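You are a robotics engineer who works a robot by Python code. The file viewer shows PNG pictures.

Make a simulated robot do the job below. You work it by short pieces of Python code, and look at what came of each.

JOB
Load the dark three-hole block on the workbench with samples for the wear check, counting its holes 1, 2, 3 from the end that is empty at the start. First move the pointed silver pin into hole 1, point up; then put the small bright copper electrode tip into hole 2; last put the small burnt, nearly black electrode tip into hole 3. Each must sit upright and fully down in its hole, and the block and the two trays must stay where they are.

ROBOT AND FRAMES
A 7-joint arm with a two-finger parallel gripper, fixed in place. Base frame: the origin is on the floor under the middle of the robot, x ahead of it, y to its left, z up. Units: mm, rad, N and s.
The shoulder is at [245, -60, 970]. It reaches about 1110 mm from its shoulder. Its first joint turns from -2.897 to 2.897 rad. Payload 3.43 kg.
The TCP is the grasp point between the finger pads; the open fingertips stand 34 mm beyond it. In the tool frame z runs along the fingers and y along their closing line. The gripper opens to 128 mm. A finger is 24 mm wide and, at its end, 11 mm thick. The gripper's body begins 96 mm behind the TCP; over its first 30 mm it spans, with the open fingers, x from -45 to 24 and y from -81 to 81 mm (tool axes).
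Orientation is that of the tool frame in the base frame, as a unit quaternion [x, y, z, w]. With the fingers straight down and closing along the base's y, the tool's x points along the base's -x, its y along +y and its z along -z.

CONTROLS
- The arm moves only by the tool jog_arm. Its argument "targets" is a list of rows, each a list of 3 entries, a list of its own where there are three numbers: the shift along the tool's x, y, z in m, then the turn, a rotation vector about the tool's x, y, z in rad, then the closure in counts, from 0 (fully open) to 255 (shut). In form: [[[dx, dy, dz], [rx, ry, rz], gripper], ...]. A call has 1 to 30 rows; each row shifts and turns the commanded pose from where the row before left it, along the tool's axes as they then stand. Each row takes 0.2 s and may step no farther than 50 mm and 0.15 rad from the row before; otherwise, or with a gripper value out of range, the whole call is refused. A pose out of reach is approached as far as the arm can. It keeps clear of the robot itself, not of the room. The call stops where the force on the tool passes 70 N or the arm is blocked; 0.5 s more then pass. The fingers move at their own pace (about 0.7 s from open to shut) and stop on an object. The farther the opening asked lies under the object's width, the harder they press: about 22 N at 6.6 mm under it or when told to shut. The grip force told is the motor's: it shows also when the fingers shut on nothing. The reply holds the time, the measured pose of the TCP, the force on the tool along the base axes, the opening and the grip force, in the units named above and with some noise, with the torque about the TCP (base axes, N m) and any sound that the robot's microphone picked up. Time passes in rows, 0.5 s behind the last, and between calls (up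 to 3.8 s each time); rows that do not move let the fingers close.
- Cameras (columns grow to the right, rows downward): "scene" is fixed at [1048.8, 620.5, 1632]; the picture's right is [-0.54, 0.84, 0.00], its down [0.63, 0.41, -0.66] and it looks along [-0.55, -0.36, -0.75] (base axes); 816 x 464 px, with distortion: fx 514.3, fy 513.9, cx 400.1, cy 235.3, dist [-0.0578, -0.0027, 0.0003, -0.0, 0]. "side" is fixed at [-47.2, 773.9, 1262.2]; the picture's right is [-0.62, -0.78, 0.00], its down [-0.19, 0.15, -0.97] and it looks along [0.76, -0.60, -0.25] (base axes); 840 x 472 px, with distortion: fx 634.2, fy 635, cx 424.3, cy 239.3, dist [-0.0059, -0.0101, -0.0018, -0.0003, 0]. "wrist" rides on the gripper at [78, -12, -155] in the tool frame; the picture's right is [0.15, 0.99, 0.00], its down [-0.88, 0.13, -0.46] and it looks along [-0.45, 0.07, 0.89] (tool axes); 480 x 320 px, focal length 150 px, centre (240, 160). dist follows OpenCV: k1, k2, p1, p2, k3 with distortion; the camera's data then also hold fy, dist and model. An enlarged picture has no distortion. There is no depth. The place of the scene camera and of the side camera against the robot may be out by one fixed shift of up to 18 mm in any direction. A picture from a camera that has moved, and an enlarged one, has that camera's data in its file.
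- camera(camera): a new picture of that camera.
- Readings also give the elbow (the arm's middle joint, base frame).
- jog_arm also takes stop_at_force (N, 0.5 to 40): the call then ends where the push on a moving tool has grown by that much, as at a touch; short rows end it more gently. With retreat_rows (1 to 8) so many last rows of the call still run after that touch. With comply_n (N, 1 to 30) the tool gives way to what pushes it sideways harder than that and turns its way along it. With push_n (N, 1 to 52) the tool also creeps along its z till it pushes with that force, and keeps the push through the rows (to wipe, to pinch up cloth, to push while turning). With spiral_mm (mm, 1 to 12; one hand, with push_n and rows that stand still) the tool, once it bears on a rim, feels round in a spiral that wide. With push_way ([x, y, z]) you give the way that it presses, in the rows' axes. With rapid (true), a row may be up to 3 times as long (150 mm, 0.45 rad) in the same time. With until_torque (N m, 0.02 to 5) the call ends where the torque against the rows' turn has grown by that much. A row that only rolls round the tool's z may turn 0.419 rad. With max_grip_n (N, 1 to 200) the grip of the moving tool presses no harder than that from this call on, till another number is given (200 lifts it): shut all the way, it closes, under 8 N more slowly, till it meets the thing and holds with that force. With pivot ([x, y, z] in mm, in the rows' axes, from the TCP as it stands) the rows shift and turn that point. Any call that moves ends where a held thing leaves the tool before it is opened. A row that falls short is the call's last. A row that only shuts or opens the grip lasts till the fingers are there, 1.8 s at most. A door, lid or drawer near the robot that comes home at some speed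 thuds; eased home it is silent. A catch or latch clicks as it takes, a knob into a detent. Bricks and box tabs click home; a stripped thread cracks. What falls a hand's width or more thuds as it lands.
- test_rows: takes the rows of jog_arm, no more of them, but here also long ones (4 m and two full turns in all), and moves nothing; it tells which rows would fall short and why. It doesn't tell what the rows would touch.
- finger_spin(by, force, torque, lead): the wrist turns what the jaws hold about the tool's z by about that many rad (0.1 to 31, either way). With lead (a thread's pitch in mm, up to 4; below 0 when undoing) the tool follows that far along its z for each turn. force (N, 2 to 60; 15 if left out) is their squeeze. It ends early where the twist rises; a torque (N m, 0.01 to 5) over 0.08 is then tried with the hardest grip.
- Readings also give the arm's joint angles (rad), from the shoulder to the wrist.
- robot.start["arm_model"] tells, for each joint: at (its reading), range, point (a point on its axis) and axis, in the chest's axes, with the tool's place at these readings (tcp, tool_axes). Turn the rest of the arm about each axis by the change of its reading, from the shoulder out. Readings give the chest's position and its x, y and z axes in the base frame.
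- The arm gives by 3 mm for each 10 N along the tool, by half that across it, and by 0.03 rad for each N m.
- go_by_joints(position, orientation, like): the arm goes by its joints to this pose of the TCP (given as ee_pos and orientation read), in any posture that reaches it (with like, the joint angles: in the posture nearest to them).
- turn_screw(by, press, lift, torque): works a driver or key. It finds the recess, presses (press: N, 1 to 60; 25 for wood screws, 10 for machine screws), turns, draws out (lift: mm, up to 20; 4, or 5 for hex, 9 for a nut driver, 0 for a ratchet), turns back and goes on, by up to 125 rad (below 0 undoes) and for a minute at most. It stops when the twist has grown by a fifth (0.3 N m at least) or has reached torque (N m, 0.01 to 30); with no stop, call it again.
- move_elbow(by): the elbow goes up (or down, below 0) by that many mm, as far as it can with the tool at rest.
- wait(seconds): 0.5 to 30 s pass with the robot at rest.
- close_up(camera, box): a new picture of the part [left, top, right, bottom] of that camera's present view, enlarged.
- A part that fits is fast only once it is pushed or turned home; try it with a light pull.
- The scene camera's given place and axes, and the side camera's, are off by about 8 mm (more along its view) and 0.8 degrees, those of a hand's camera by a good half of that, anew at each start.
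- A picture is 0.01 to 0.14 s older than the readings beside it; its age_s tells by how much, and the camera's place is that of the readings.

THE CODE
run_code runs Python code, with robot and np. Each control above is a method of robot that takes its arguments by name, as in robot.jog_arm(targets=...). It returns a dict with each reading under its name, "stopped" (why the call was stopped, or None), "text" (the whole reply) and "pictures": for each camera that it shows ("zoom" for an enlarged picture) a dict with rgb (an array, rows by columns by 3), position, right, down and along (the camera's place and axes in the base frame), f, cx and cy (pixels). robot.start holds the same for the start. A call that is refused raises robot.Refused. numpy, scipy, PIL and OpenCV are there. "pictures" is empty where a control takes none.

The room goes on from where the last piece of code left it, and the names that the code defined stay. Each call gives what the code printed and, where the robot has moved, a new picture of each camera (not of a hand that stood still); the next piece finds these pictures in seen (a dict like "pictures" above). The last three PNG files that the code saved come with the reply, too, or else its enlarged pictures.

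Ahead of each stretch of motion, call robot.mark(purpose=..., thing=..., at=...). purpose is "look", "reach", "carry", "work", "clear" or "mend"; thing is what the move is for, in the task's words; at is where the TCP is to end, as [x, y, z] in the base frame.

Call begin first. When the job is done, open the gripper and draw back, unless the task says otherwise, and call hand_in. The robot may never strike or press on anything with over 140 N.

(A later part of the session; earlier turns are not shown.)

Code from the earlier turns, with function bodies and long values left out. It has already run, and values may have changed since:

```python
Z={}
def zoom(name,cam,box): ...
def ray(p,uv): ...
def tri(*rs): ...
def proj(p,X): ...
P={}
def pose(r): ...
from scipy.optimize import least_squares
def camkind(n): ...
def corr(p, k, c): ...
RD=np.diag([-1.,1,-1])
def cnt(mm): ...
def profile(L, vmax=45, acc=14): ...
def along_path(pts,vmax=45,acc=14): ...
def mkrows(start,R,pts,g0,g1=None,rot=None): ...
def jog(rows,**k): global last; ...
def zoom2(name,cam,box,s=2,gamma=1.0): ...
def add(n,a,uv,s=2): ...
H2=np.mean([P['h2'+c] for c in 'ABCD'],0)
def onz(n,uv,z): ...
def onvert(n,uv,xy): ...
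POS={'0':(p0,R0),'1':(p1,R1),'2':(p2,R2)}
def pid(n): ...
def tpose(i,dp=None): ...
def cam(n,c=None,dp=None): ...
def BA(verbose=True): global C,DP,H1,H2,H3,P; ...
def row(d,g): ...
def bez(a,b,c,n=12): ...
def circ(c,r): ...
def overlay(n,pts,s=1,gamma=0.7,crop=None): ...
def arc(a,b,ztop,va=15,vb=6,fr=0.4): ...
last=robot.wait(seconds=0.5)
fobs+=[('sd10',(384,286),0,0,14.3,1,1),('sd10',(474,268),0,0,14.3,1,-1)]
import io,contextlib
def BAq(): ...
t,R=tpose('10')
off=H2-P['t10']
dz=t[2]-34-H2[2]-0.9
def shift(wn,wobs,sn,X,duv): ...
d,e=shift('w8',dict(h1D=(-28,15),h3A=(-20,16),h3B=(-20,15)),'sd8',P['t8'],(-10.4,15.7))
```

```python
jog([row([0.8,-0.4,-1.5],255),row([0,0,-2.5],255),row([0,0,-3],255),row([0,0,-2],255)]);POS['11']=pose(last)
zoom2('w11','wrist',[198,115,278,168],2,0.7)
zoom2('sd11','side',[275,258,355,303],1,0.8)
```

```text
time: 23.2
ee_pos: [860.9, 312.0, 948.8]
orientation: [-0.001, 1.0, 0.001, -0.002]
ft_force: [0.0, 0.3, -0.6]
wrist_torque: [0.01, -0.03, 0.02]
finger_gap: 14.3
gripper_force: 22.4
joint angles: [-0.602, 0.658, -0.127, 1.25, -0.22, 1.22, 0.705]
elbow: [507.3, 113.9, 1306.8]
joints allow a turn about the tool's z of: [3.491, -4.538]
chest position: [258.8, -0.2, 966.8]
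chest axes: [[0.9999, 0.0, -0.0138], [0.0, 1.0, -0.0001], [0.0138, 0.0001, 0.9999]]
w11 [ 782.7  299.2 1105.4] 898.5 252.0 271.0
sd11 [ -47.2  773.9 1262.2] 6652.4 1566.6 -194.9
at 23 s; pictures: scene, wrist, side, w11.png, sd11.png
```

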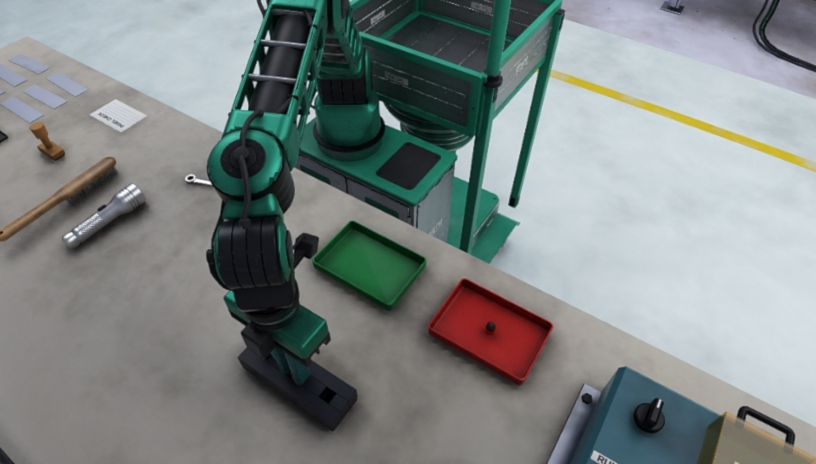

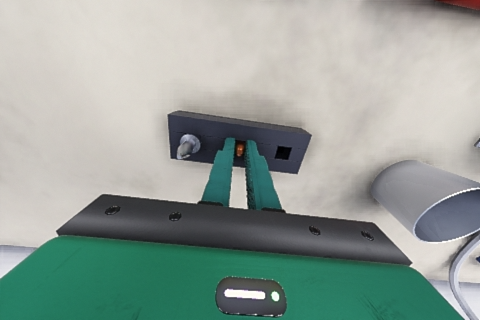

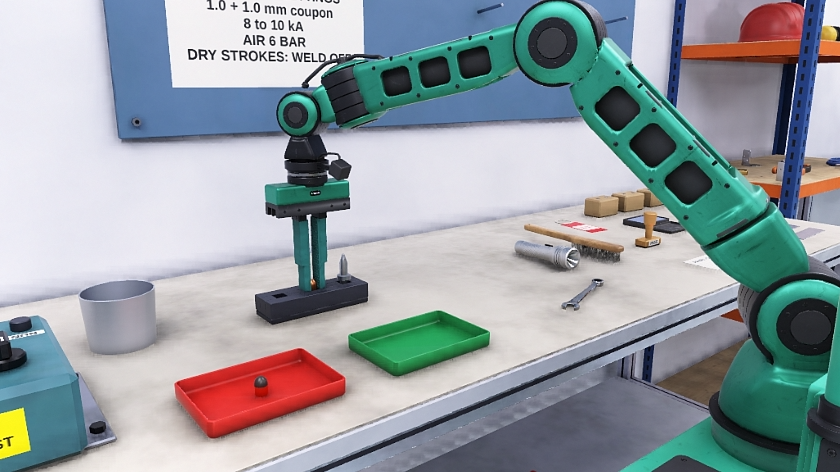

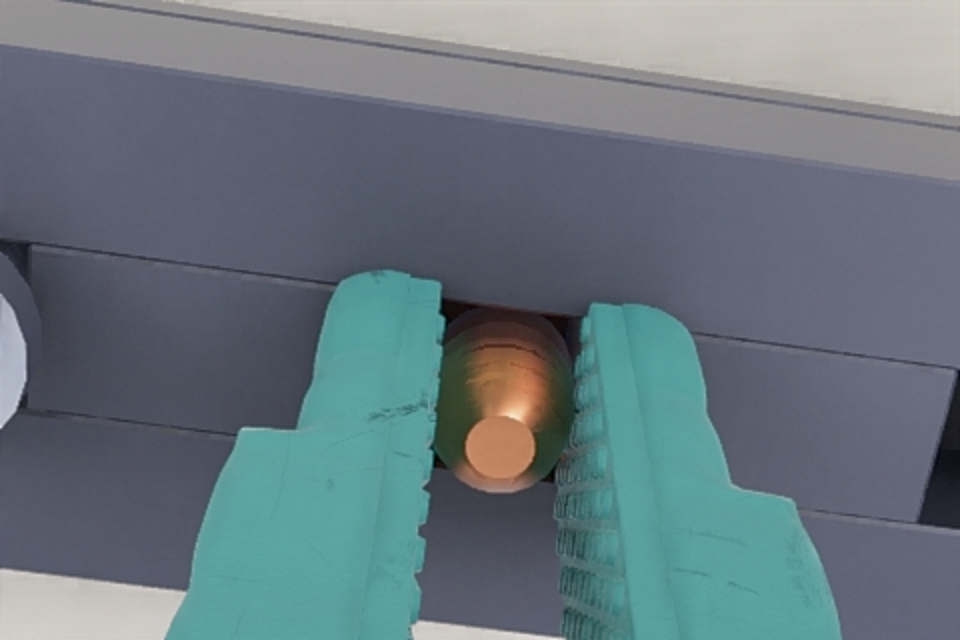

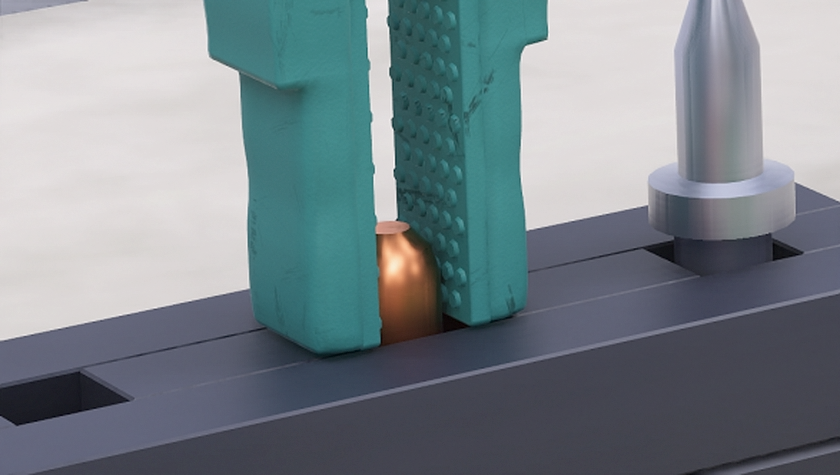

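```python
GO=cnt(34)
robot.mark(purpose='clear',thing='bright copper electrode tip',at=[860.2,310.8,949.2])
jog([row([0,0,0],GO)]);POS['12']=pose(last)
zoom2('w12','wrist',[198,115,278,168],2,0.7)
zoom2('sd12','side',[275,258,355,303],1,0.8)
zoom2('sc12','scene',[250,345,340,396],1,0.7)
```

```text
time: 23.8
ee_pos: [861.1, 312.1, 948.8]
orientation: [-0.001, 1.0, 0.001, -0.002]
ft_force: [-0.5, 0.0, 1.0]
mean force: [-0.44, -0.11, 0.32]
wrist_torque: [0.01, -0.01, -0.01]
finger_gap: 34.4
gripper_force: 0.1
joint angles: [-0.6, 0.66, -0.126, 1.248, -0.22, 1.222, 0.707]
elbow: [507.3, 113.9, 1306.8]
joints allow a turn about the tool's z of: [3.491, -4.538]
chest position: [258.8, -0.2, 966.8]
chest axes: [[0.9999, 0.0, -0.0138], [0.0, 1.0, 0.0], [0.0138, 0.0, 0.9999]]
w12 [ 783.1  299.4 1105.5] 898.5 252.0 271.0
sd12 [ -47.2  773.9 1262.2] 6652.4 1566.6 -194.9
sc12 [1048.8  620.5 1632. ] 4507.8 1337.0 -965.5
at 24 s; pictures: scene, wrist, side, w12.png, sd12.png, sc12.png
```

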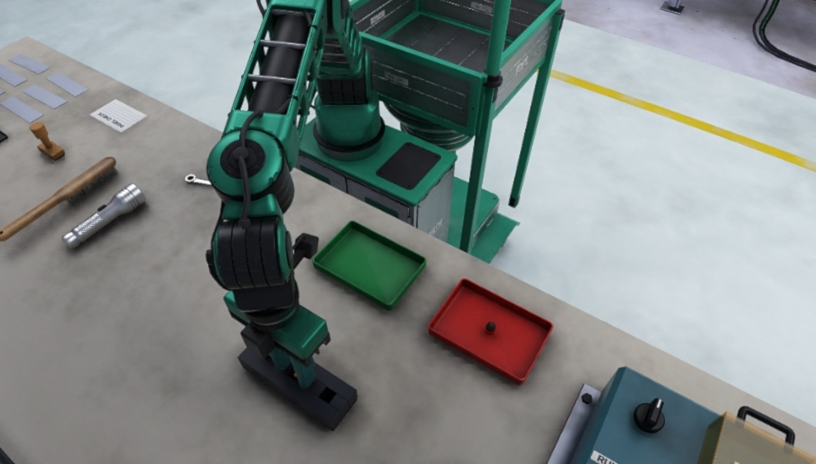

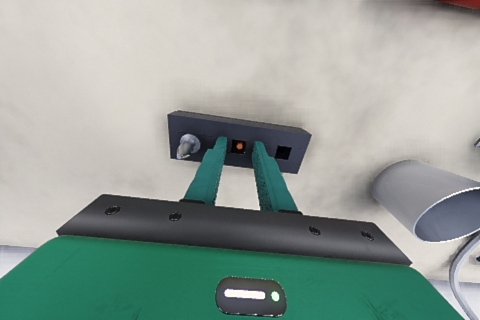

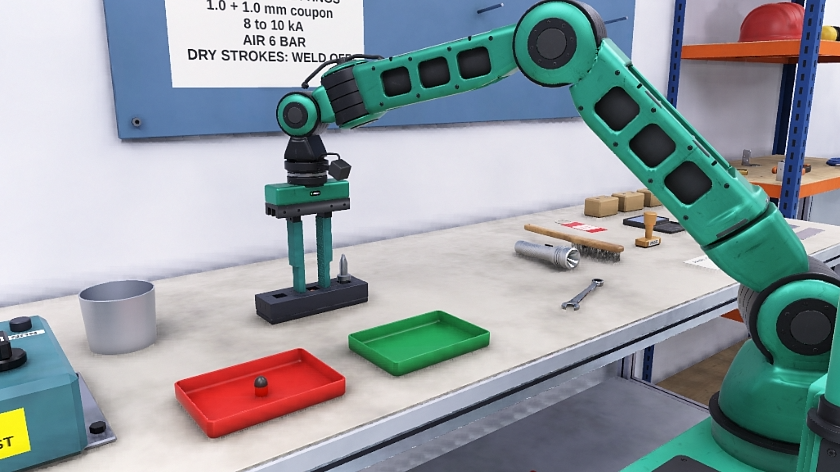

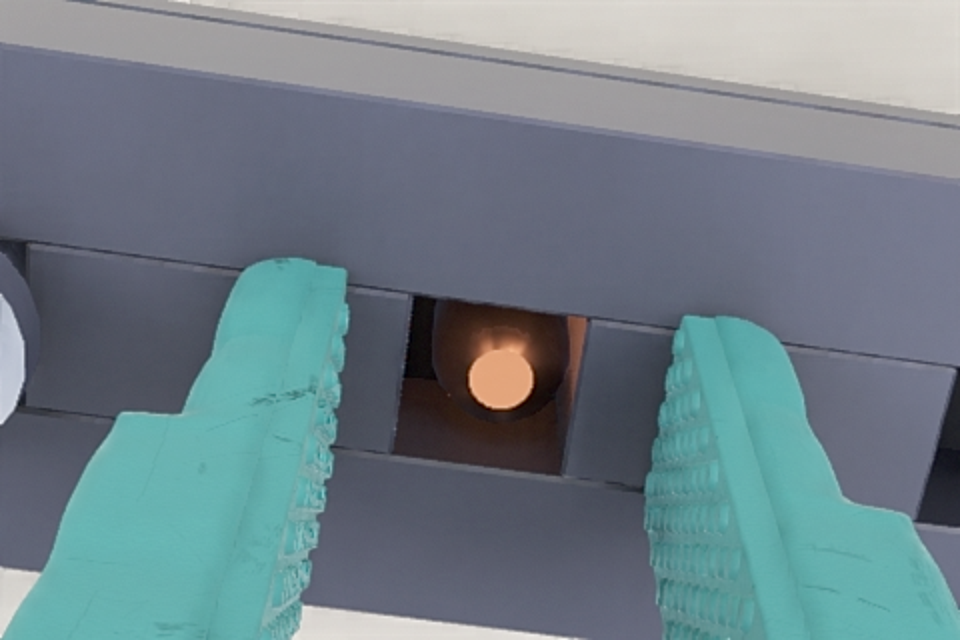

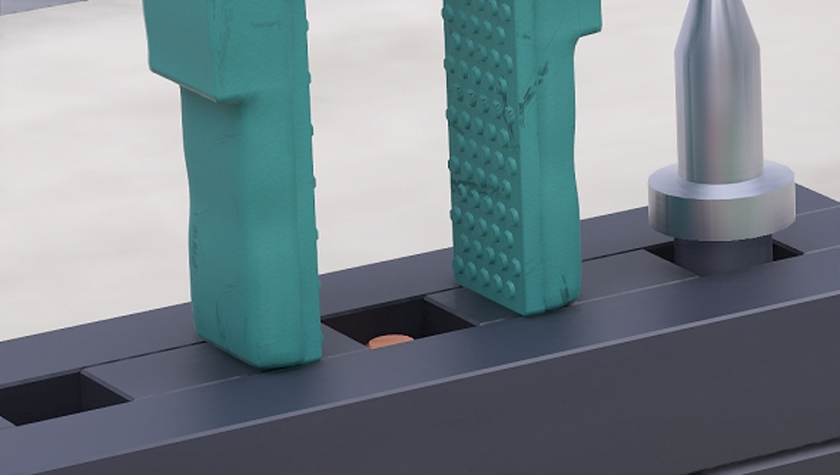

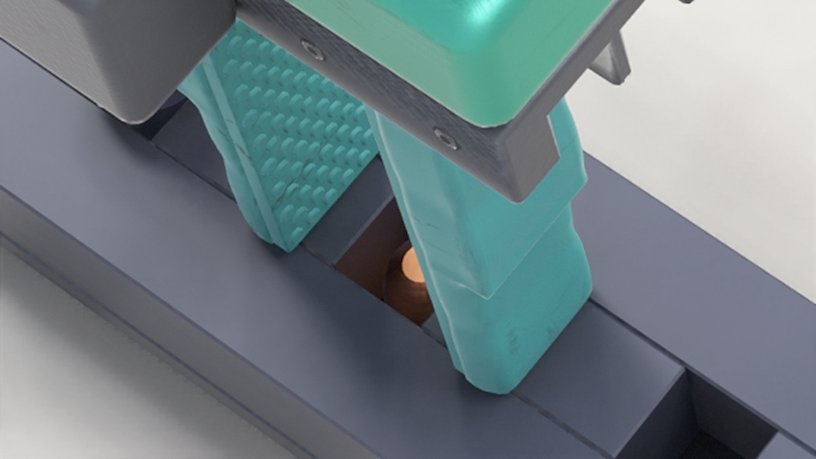

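```python
for n,uv in dict(h1D=(27,241),h2A=(412,293),h2B=(390,453),h2C=(563,476),h2D=(589,317),h3A=(955,366),h3B=(917,521)).items(): add(n,'w12',uv)
add('t12','w12',(501,378.5));add('t12','sd12',(391,341),1)
fobs+=[('sd12',(322,358),0,0,34.4,1,1),('sd12',(526,317),0,0,34.4,1,-1),('sd12',(455,283),0,0,34.4,-1,-1)]
BAq()
cmd=tpose('12')[0].copy();print(cmd,'copper top rel. hole',P['t12']-H2,P['rtip'])
tgt=np.array([P['rtip'][0],P['rtip'][1],928.5])
robot.mark(purpose='reach',thing='burnt electrode tip',at=[tgt[0],tgt[1],925.4])
pts=along_path(arc(cmd,tgt,990,8,20),vmax=38,acc=8);print(len(pts))
jog(mkrows(cmd,RD,pts,GO));cmd=tgt.copy();POS['13']=pose(last)
zoom2('w13','wrist',[198,115,278,168],2,0.8)
zoom2('sd13','side',[221,357,301,402],1)
zoom2('sc13','scene',[446,300,536,351],1,0.8)
```

```text
[860.67 311.42 948.77] copper top rel. hole [ 0.11  1.44 -2.99] [620.19 509.95 906.83]
15
time: 27.3
ee_pos: [619.1, 509.5, 931.0]
orientation: [-0.001, 1.0, 0.001, -0.002]
ft_force: [0.6, 0.3, 0.0]
wrist_torque: [0.0, -0.01, -0.01]
finger_gap: 34.4
gripper_force: 0.1
joint angles: [-1.026, 0.593, -0.035, 1.417, -0.031, 1.124, 1.023]
elbow: [397.3, 187.2, 1323.5]
joints allow a turn about the tool's z of: [2.793, -4.887]
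chest position: [258.8, -0.2, 966.9]
chest axes: [[0.9999, 0.0, -0.0137], [0.0, 1.0, -0.0001], [0.0137, 0.0001, 0.9999]]
w13 [ 542.8  496.9 1086.1] 898.5 252.0 271.0
sd13 [ -47.2  773.9 1262.2] 6638.8 2131.6 -1232.4
sc13 [1048.8  620.5 1632. ] 4560.9 -402.9 -575.2
at 27 s; pictures: scene, wrist, side, w13.png, sd13.png, sc13.png
```

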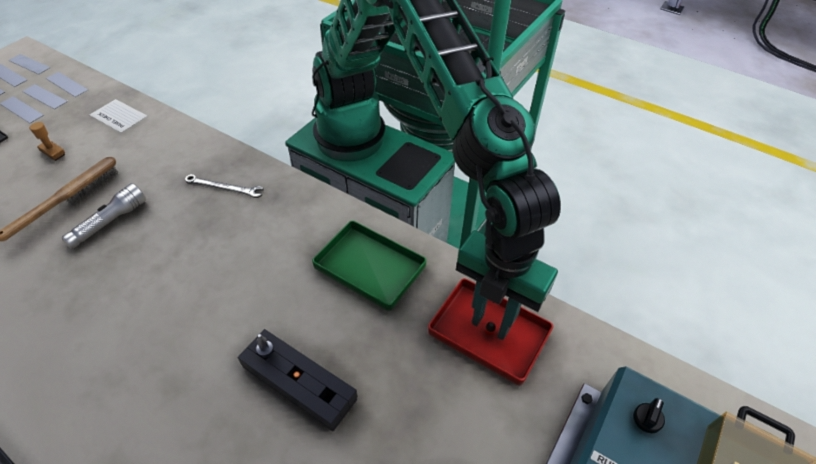

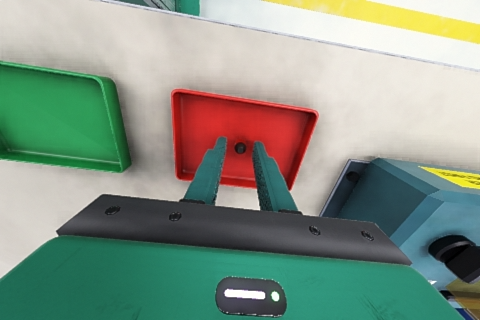

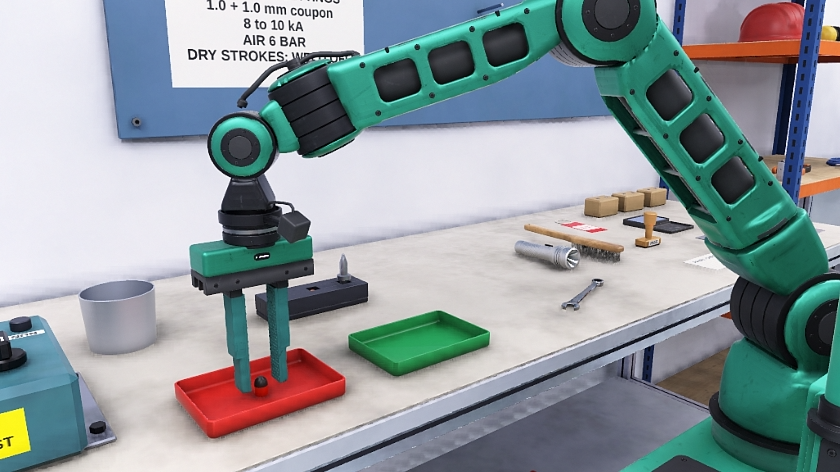

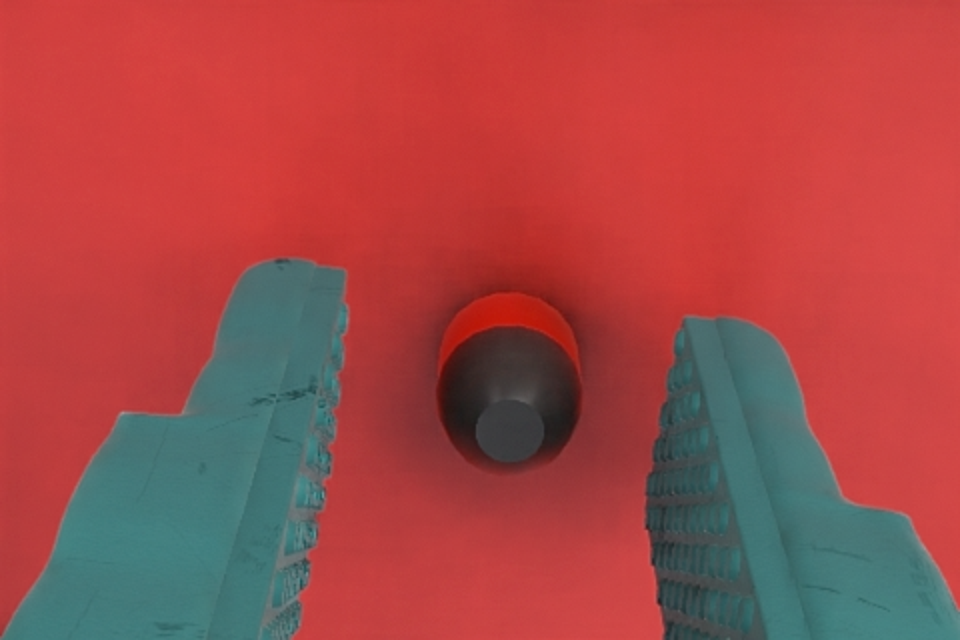

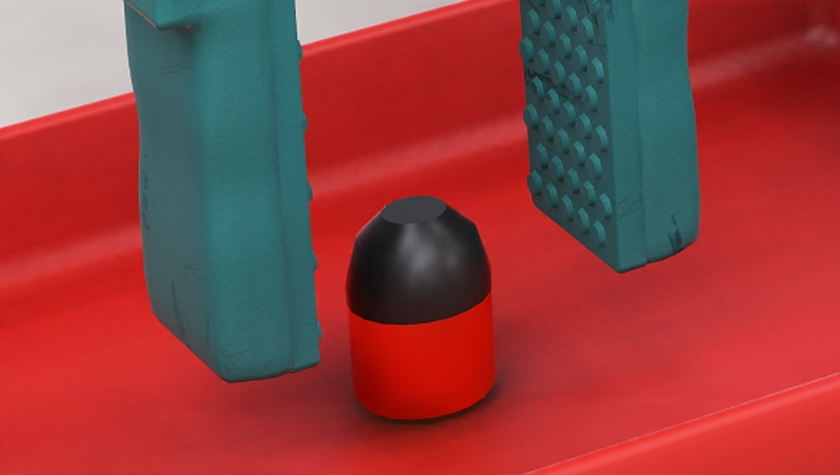

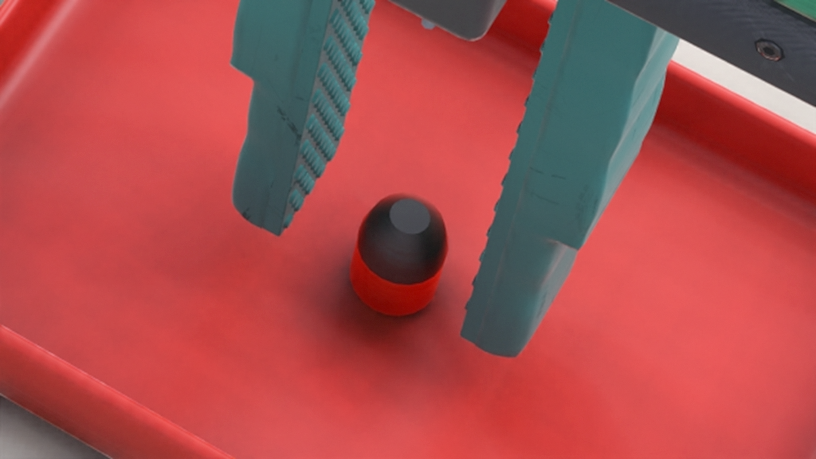

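```python
add('rtip','w13',(510,431));add('rtip','sd13',(414,210),1);add('rtip','sc13',(410,216),1)
fobs+=[('sd13',(319,364),0,0,34.4,1,1),('sd13',(619,273),0,0,34.4,1,-1),('sd13',(533,203),0,0,34.4,-1,-1),('sc13',(279,236),0,0,34.4,-1,-1),('sc13',(461,336),0,0,34.4,-1,1)]
BAq()
t,R=tpose('13');v=R.T@(P['rtip']-t);print('tip in tool',v,t,P['rtip'])
d=P['rtip']+[0,0,18.8]-t;print(d)
assert np.abs(d[:2]).max()<2 and -6.5<d[2]<-2
robot.mark(purpose='reach',thing='burnt electrode tip',at=(t+d).tolist())
jog([row([d[0],d[1]*0.9,d[2]*0.7],cnt(27)),row([0,0,d[2]*0.3],cnt(21)),row([0,0,0],255),row([0,0,0],255)])
cmd=t+d;POS['14']=pose(last)
zoom2('w14','wrist',[198,115,278,168],2,0.8)
zoom2('sd14','side',[221,357,301,402],1)
```

```text
tip in tool [-0.36  0.99 24.65] [619.59 509.27 931.22] [619.85 510.31 906.57]
[ 0.26  1.04 -5.85]
time: 28.5
ee_pos: [620.5, 509.8, 925.9]
orientation: [-0.002, 1.0, 0.004, 0.0]
ft_force: [0.5, -0.2, 0.4]
mean force: [-0.29, 0.18, 0.01]
wrist_torque: [0.02, 0.03, 0.02]
finger_gap: 14.5
gripper_force: 21.5
joint angles: [-1.026, 0.597, -0.037, 1.426, -0.028, 1.107, 1.021]
elbow: [396.2, 187.3, 1327.1]
joints allow a turn about the tool's z of: [2.793, -4.887]
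chest position: [258.8, -0.2, 966.9]
chest axes: [[0.9999, 0.0, -0.0137], [0.0, 1.0, 0.0], [0.0137, 0.0, 0.9999]]
w14 [ 542.7  497.  1081.6] 898.5 252.0 271.0
sd14 [ -47.2  773.9 1262.2] 6638.8 2131.6 -1232.4
at 29 s; pictures: scene, wrist, side, w14.png, sd14.png
```

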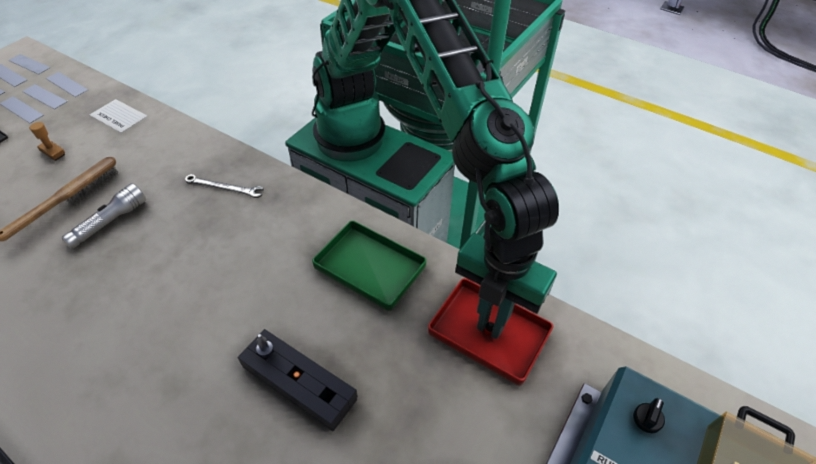

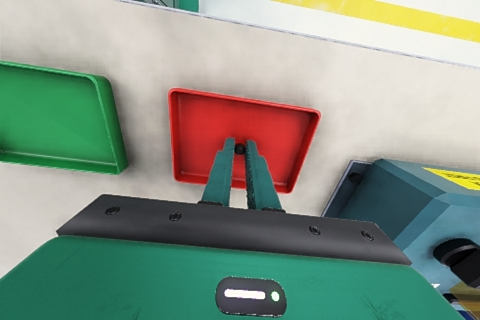

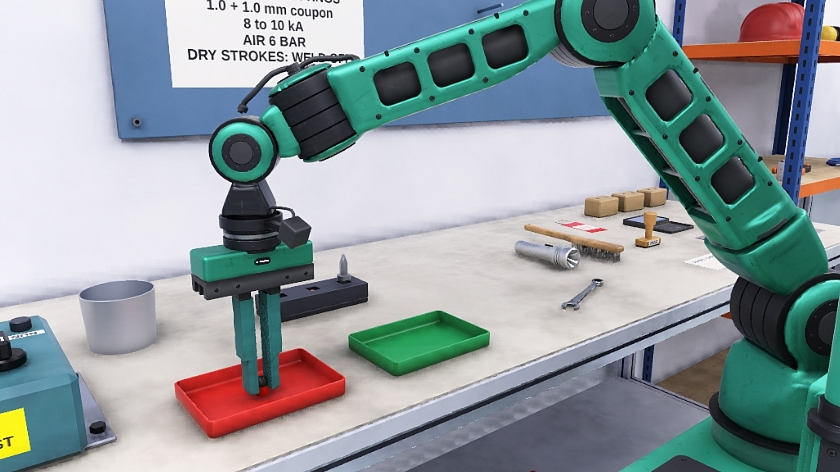

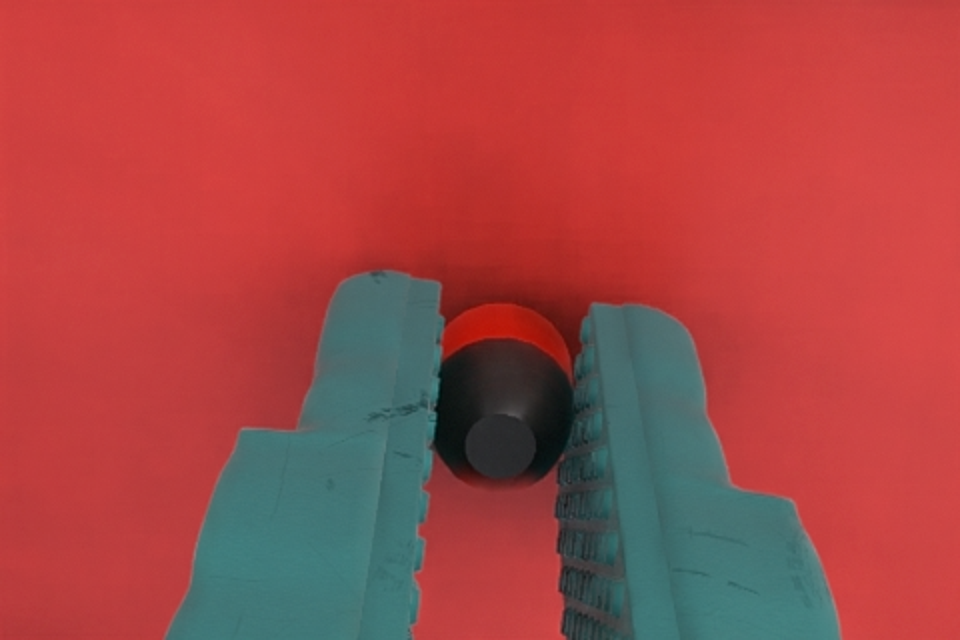

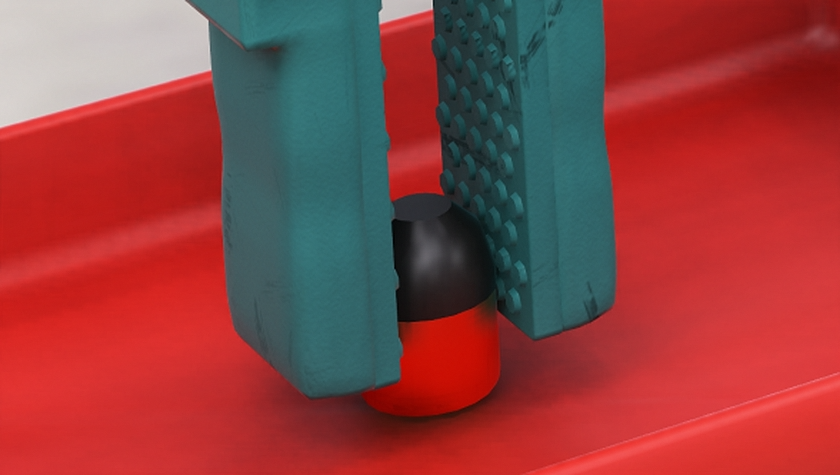

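```python
cmd=np.array([620.45,510.89,922.65])
tgt=np.array([H3[0]+0.2,H3[1]+0.1,959.5]);print(tgt)
robot.mark(purpose='carry',thing='burnt electrode tip',at=[tgt[0],tgt[1],949.3])
pts=along_path(arc(cmd,tgt,998,22,14),vmax=34,acc=7);print(len(pts))
jog(mkrows(cmd,RD,pts,255));cmd=tgt.copy();POS['15']=pose(last)
zoom2('w15','wrist',[198,115,278,168],2,0.6)
zoom2('sd15','side',[240,266,320,311],1,0.7)
zoom2('sc15','scene',[282,366,372,417],1,0.7)
```

```text
[860.25 370.15 959.5 ]
15
time: 32.0
ee_pos: [863.2, 368.9, 960.8]
orientation: [0.0, 1.0, 0.0, 0.001]
ft_force: [0.0, 0.9, -0.3]
wrist_torque: [0.02, 0.01, 0.0]
finger_gap: 14.5
gripper_force: 22.2
joint angles: [-0.641, 0.737, -0.079, 1.075, -0.178, 1.314, 0.756]
elbow: [515.0, 138.5, 1278.3]
joints allow a turn about the tool's z of: [3.84, -5.061]
chest position: [258.9, -0.2, 966.8]
chest axes: [[0.9999, 0.0, -0.0138], [0.0, 1.0, 0.0], [0.0138, 0.0, 0.9999]]
w15 [ 784.4  357.1 1117.5] 898.5 252.0 271.0
sd15 [ -47.2  773.9 1262.2] 6645.6 1933.0 -279.0
sc15 [1048.8  620.5 1632. ] 4500.2 1053.3 -1148.7
at 32 s; pictures: scene, wrist, side, w15.png, sd15.png, sc15.png
```

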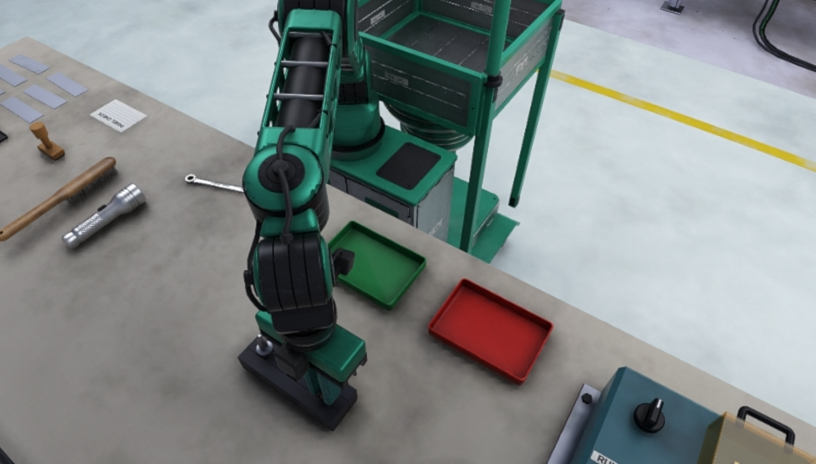

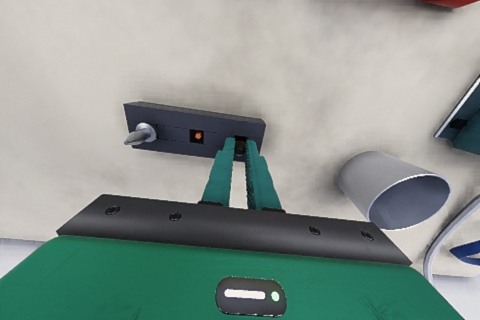

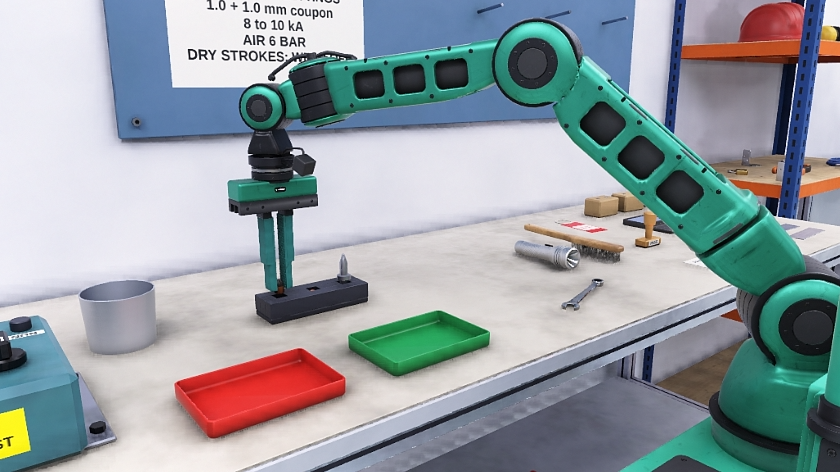

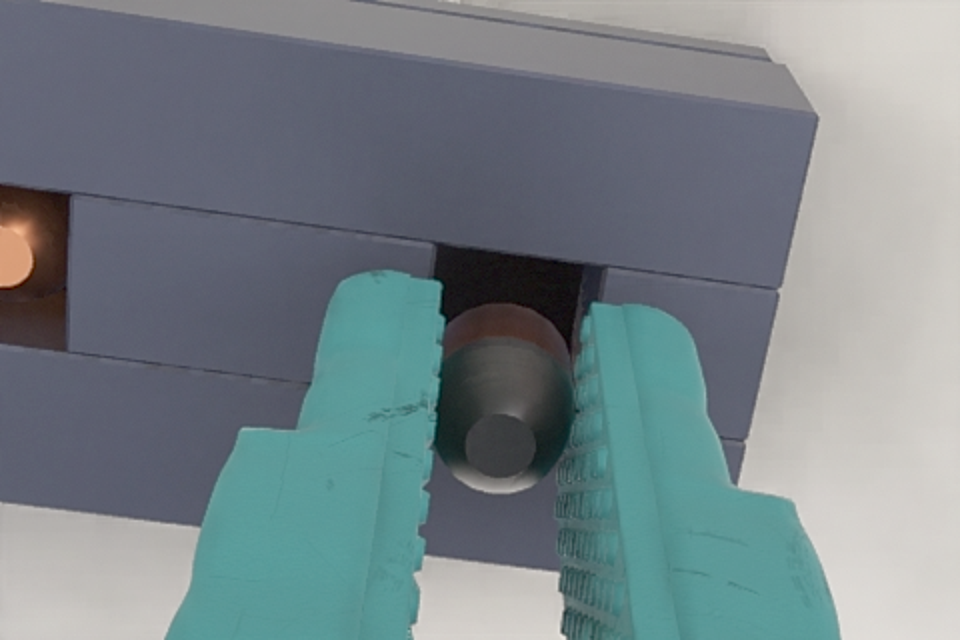

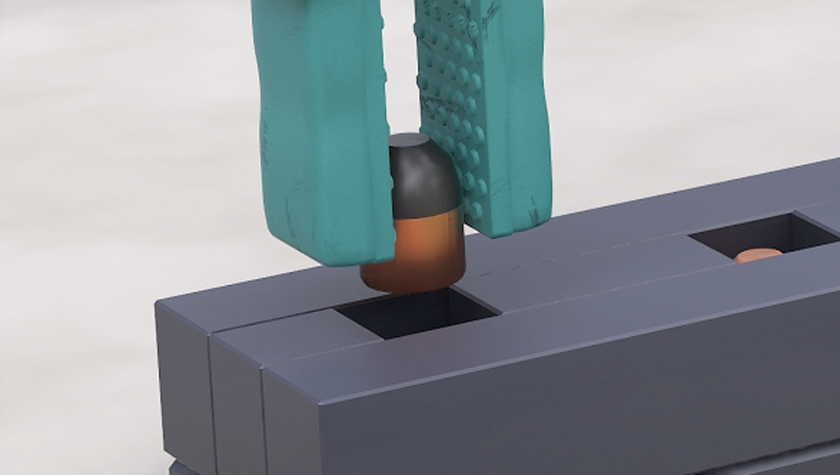

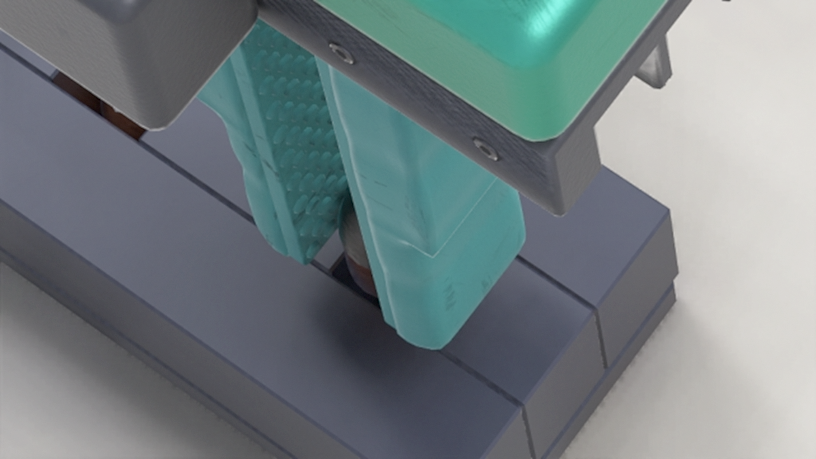

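```python
for n,uv in dict(h2D=(71,193),h2C=(68,352),h3A=(437,241),h3D=(606,265),D=(818,115)).items(): add(n,'w15',uv)
add('t15','w15',(500.5,446));add('t15','sd15',(406.5,139.5),1)
fobs+=[('sd15',(396,258),0,0,14.5,1,1),('sd15',(493,239),0,0,14.5,1,-1),('sc15',(305,266),0,0,14.5,-1,-1),('sc15',(385,322),0,0,14.5,-1,1)]
BAq()
t,R=tpose('15');off=H3-P['t15'];print('tip in tool',R.T@(P['t15']-t),t,'offset',off,'err',t-cmd)
g=P['t15']
overlay('sd15',circ(g-[0,0,22],7.3)+circ(g,3.4)+[P['h3'+c] for c in 'ABCD'],3,crop=(300,120,540,350))
```

```text
tip in tool [ 0.19 -0.05 19.23] [862.64 369.31 960.9 ] offset [ -2.38   0.73 -27.13] err [ 2.38 -0.83  1.4 ]
at 32 s; pictures: o_sd15.png
```

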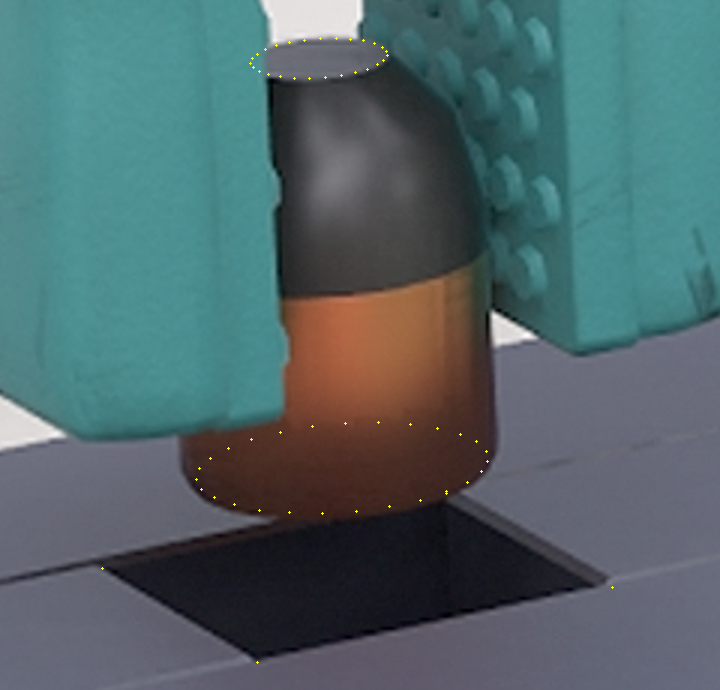

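```python
d=np.array([-1.4,-0.2,-2.3])
jog([row(d,255)]);cmd=cmd+d;POS['16']=pose(last)
zoom2('w16','wrist',[198,115,278,168],2,0.6)
zoom2('sd16','side',[240,266,320,311],1,0.7)
import cv2
def match(a,b,uv,h=14,s=30):
    A=cv2.cvtColor(Z[a]['rgb'],cv2.COLOR_RGB2GRAY).astype(np.float32);B=cv2.cvtColor(Z[b]['rgb'],cv2.COLOR_RGB2GRAY).astype(np.float32)
    u,v=int(uv[0]),int(uv[1]);T=A[v-h:v+h,u-h:u+h];x0=max(0,u-h-s);y0=max(0,v-h-s)
    r=cv2.matchTemplate(B[y0:v+h+s,x0:u+h+s],T,cv2.TM_CCOEFF_NORMED);_,m,_,(x,y)=cv2.minMaxLoc(r)
    sub=lambda a,b,c:0.5*(a-c)/(a-2*b+c)
    return np.array([x+sub(*r[y,x-1:x+2])+x0-(u-h),y+sub(*r[y-1:y+2,x])+y0-(v-h)]),m
wo={n:match('w15','w16',np.array(uv)/2)[0]*2 for n,uv in dict(h2D=(71,193),h2C=(68,352),D=(818,115)).items()}
so,m=match('sd15','sd16',(410,150),30)
d,e=shift('w15',wo,'sd15',P['t15'],so);print(wo,so,d,e,'offset now',H3-P['t15']-d,'tcp',tpose('15')[0]+d,cmd)
```

```text
time: 32.7
ee_pos: [861.6, 368.2, 959.2]
orientation: [0.0, 1.0, 0.0, 0.0]
ft_force: [0.4, 0.0, -0.2]
wrist_torque: [-0.03, -0.02, -0.01]
finger_gap: 14.5
gripper_force: 22.0
joint angles: [-0.642, 0.733, -0.08, 1.089, -0.178, 1.306, 0.754]
elbow: [513.9, 138.6, 1282.2]
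joints allow a turn about the tool's z of: [3.665, -4.887]
chest position: [258.9, -0.2, 966.8]
chest axes: [[0.9999, 0.0, -0.0138], [0.0, 1.0, 0.0], [0.0138, 0.0, 0.9999]]
w16 [ 782.2  357.5 1114.9] 898.5 252.0 271.0
sd16 [ -47.2  773.9 1262.2] 6645.6 1933.0 -279.0
{'h2D': array([ 4.03, 25.4 ], dtype=float32), 'h2C': array([ 1.09, 24.87], dtype=float32), 'D': array([ 8.15, 24.85], dtype=float32)} [12.81 16.93] [-2.04 -0.95 -2.4 ] [-0.06 -0.01  0.24  0.03 -0.02  0.05 -0.09  0.02] offset now [ -0.33   1.69 -24.72] tcp [860.6  368.36 958.5 ] [858.85 369.95 957.2 ]
at 33 s; pictures: scene, wrist, side, w16.png, sd16.png
```

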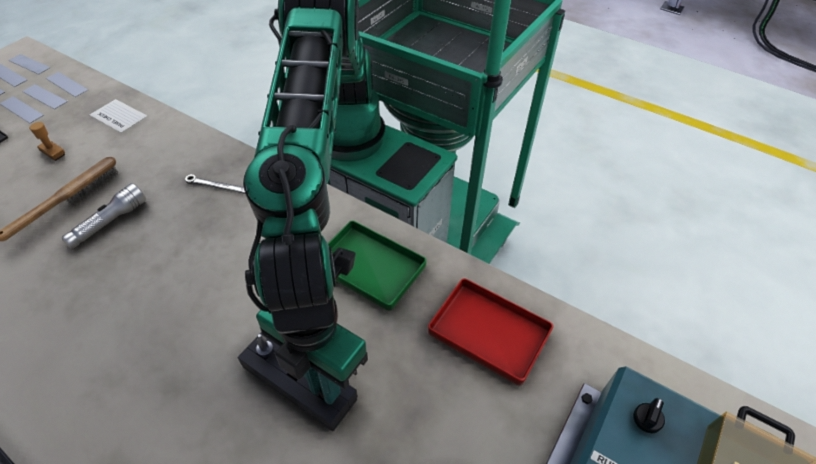

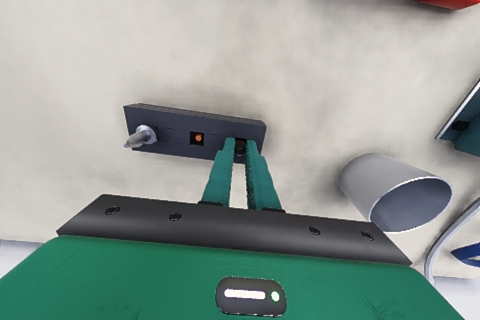

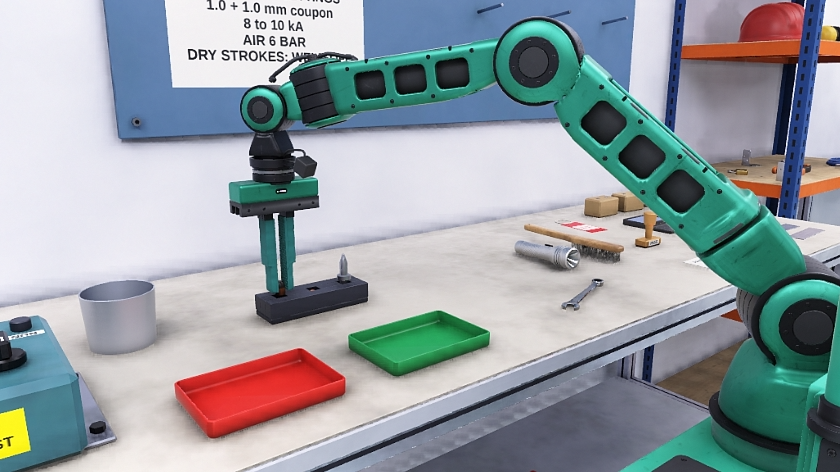

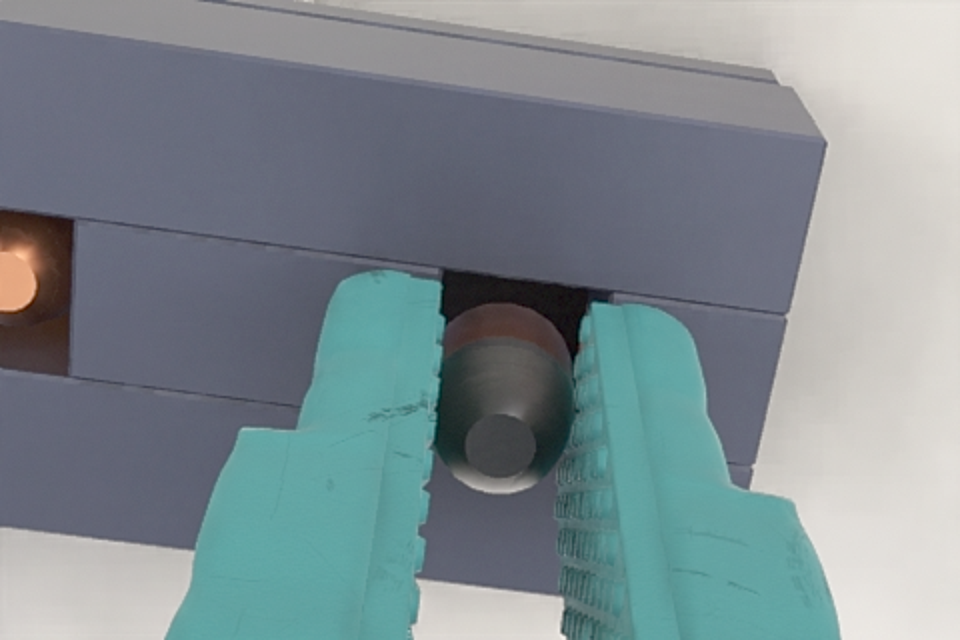

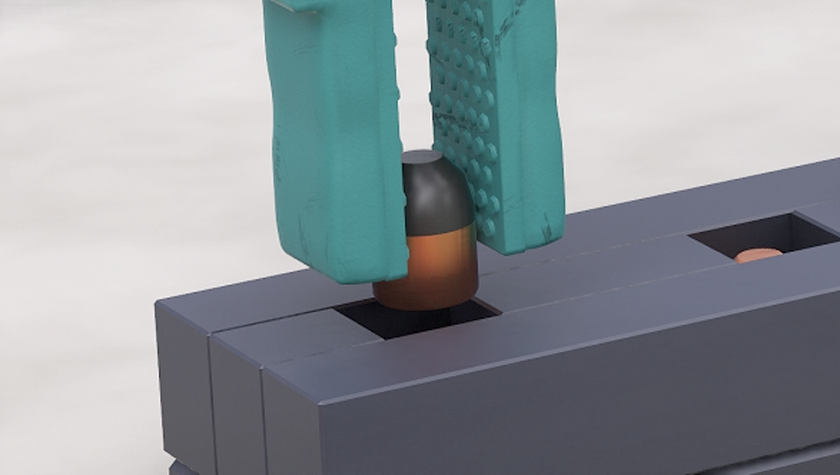

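```python
ds=[[-0.1,1.3,-1],[0,0,-2.2],[0,0,-3.2],[0,0,-2.1]]
jog([row(d,255) for d in ds]);cmd=cmd+np.sum(ds,0);POS['17']=pose(last)
zoom2('w17','wrist',[198,115,278,168],2,0.6)
zoom2('sd17','side',[240,266,320,311],1,0.7)
```

```text
time: 34.0
ee_pos: [859.3, 371.0, 949.9]
orientation: [0.0, 1.0, 0.0, 0.0]
ft_force: [0.2, 0.0, -1.2]
wrist_torque: [-0.03, 0.02, 0.0]
finger_gap: 14.5
gripper_force: 22.1
joint angles: [-0.648, 0.738, -0.084, 1.101, -0.175, 1.288, 0.754]
elbow: [515.0, 141.4, 1280.7]
joints allow a turn about the tool's z of: [3.665, -4.887]
chest position: [258.9, -0.2, 966.8]
chest axes: [[0.9999, 0.0, -0.0138], [0.0, 1.0, 0.0], [0.0138, 0.0, 0.9999]]
w17 [ 781.6  358.5 1106.8] 898.5 252.0 271.0
sd17 [ -47.2  773.9 1262.2] 6645.6 1933.0 -279.0
at 34 s; pictures: scene, wrist, side, w17.png, sd17.png
```

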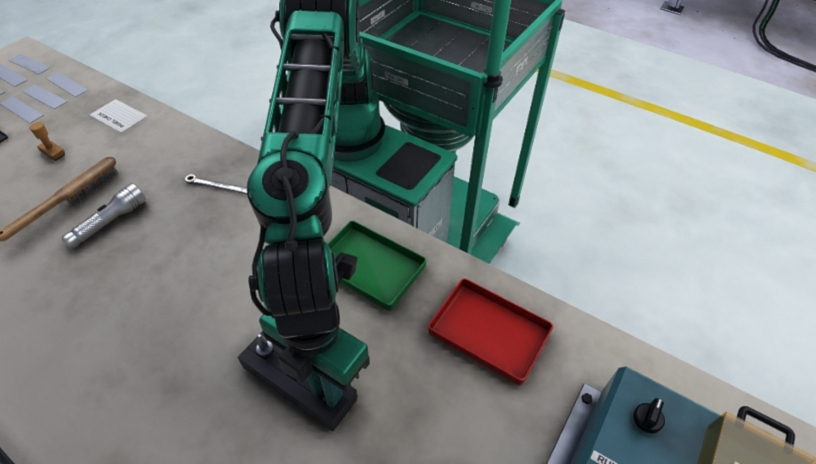

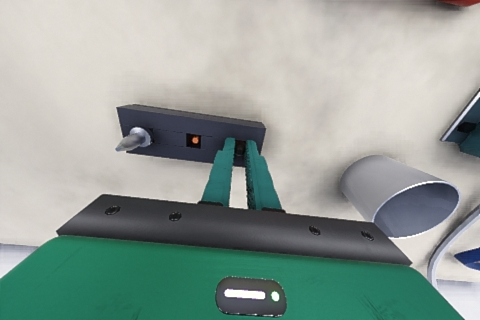

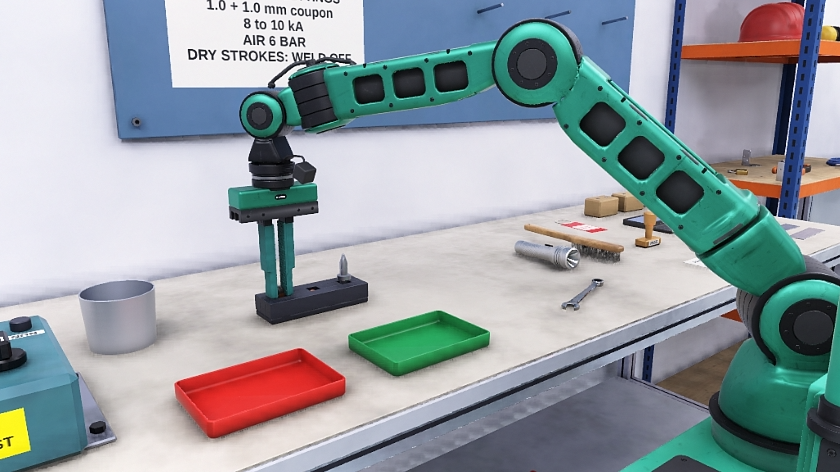

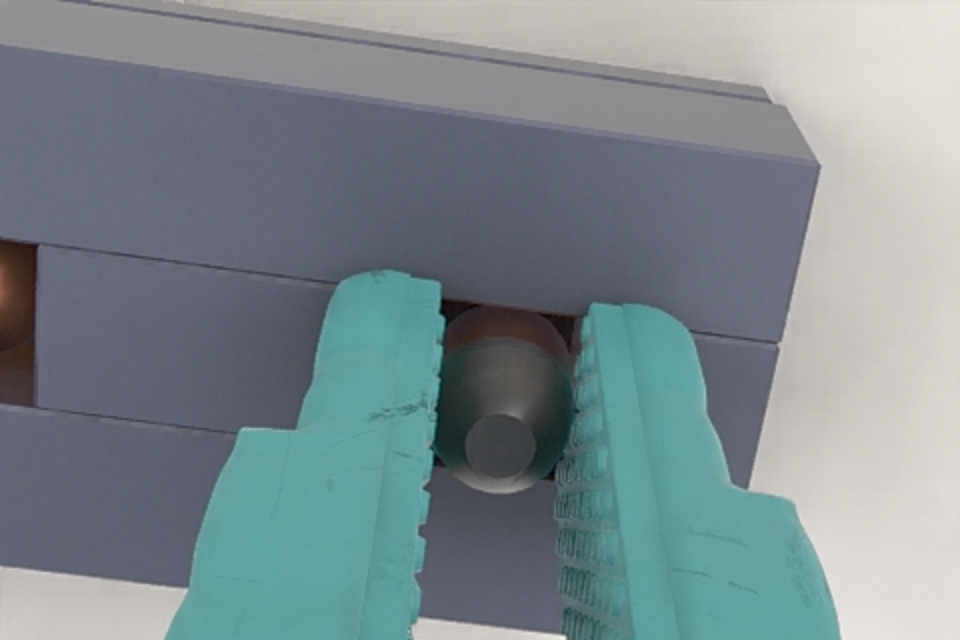

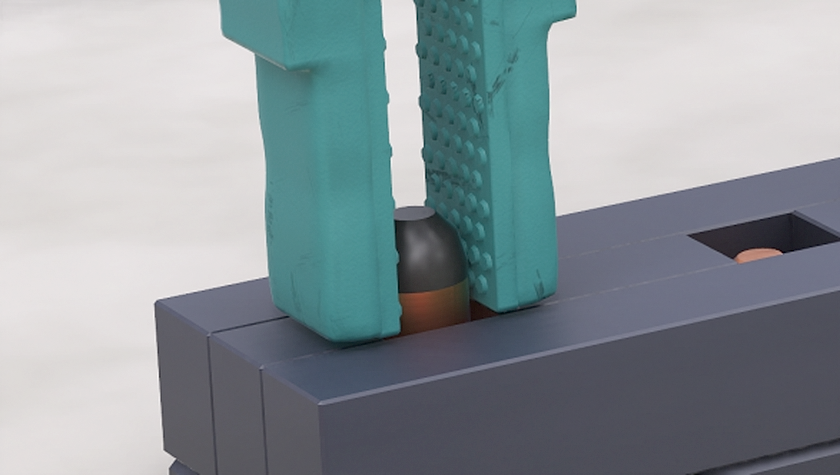

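```python
tgt=cmd+[-50,0,130]
robot.mark(purpose='clear',thing='burnt electrode tip',at=tgt.tolist())
jog([row([0,0,0],GO)])
pts=along_path([cmd]+bez(cmd+[0,0,25],cmd+[0,0,80],tgt),vmax=34,acc=9)
jog(mkrows(cmd,RD,pts,GO,0));cmd=tgt.copy();POS['18']=pose(last)
zoom2('w18','wrist',[165,112,265,179],2,0.6)
zoom2('sd18','side',[245,250,385,330],1,0.8)
zoom2('sc18','scene',[228,320,368,440],1,0.7)
```

```text
time: 34.7
ee_pos: [858.6, 370.2, 949.1]
orientation: [0.0, 1.0, 0.001, -0.001]
ft_force: [-0.5, -0.3, 0.1]
mean force: [-0.25, 0.27, -0.13]
wrist_torque: [0.01, -0.04, 0.02]
finger_gap: 34.5
gripper_force: 0.0
joint angles: [-0.646, 0.738, -0.082, 1.101, -0.175, 1.29, 0.754]
elbow: [515.0, 141.4, 1280.7]
joints allow a turn about the tool's z of: [3.665, -4.887]
chest position: [258.8, -0.2, 966.8]
chest axes: [[0.9999, 0.0, -0.0138], [0.0, 1.0, 0.0], [0.0138, 0.0, 0.9999]]
time: 36.8
ee_pos: [809.9, 370.4, 1079.8]
orientation: [0.001, 1.0, 0.002, -0.002]
ft_force: [-0.1, 0.5, -0.4]
wrist_torque: [-0.01, -0.03, 0.02]
finger_gap: 128.0
gripper_force: 0.1
joint angles: [-0.66, 0.595, -0.024, 1.035, -0.141, 1.503, 0.782]
elbow: [474.6, 117.5, 1323.2]
joints allow a turn about the tool's z of: [3.665, -4.887]
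chest position: [258.8, -0.2, 966.8]
chest axes: [[0.9999, 0.0, -0.0138], [0.0, 1.0, 0.0], [0.0138, 0.0, 0.9999]]
w18 [ 732.2  357.8 1236. ] 715.2 359.4 229.3
sd18 [ -47.2  773.9 1262.2] 3757.8 1068.1 -63.7
sc18 [1048.8  620.5 1632. ] 1915.4 793.4 -316.4
at 37 s; pictures: scene, wrist, side, w18.png, sd18.png, sc18.png
```

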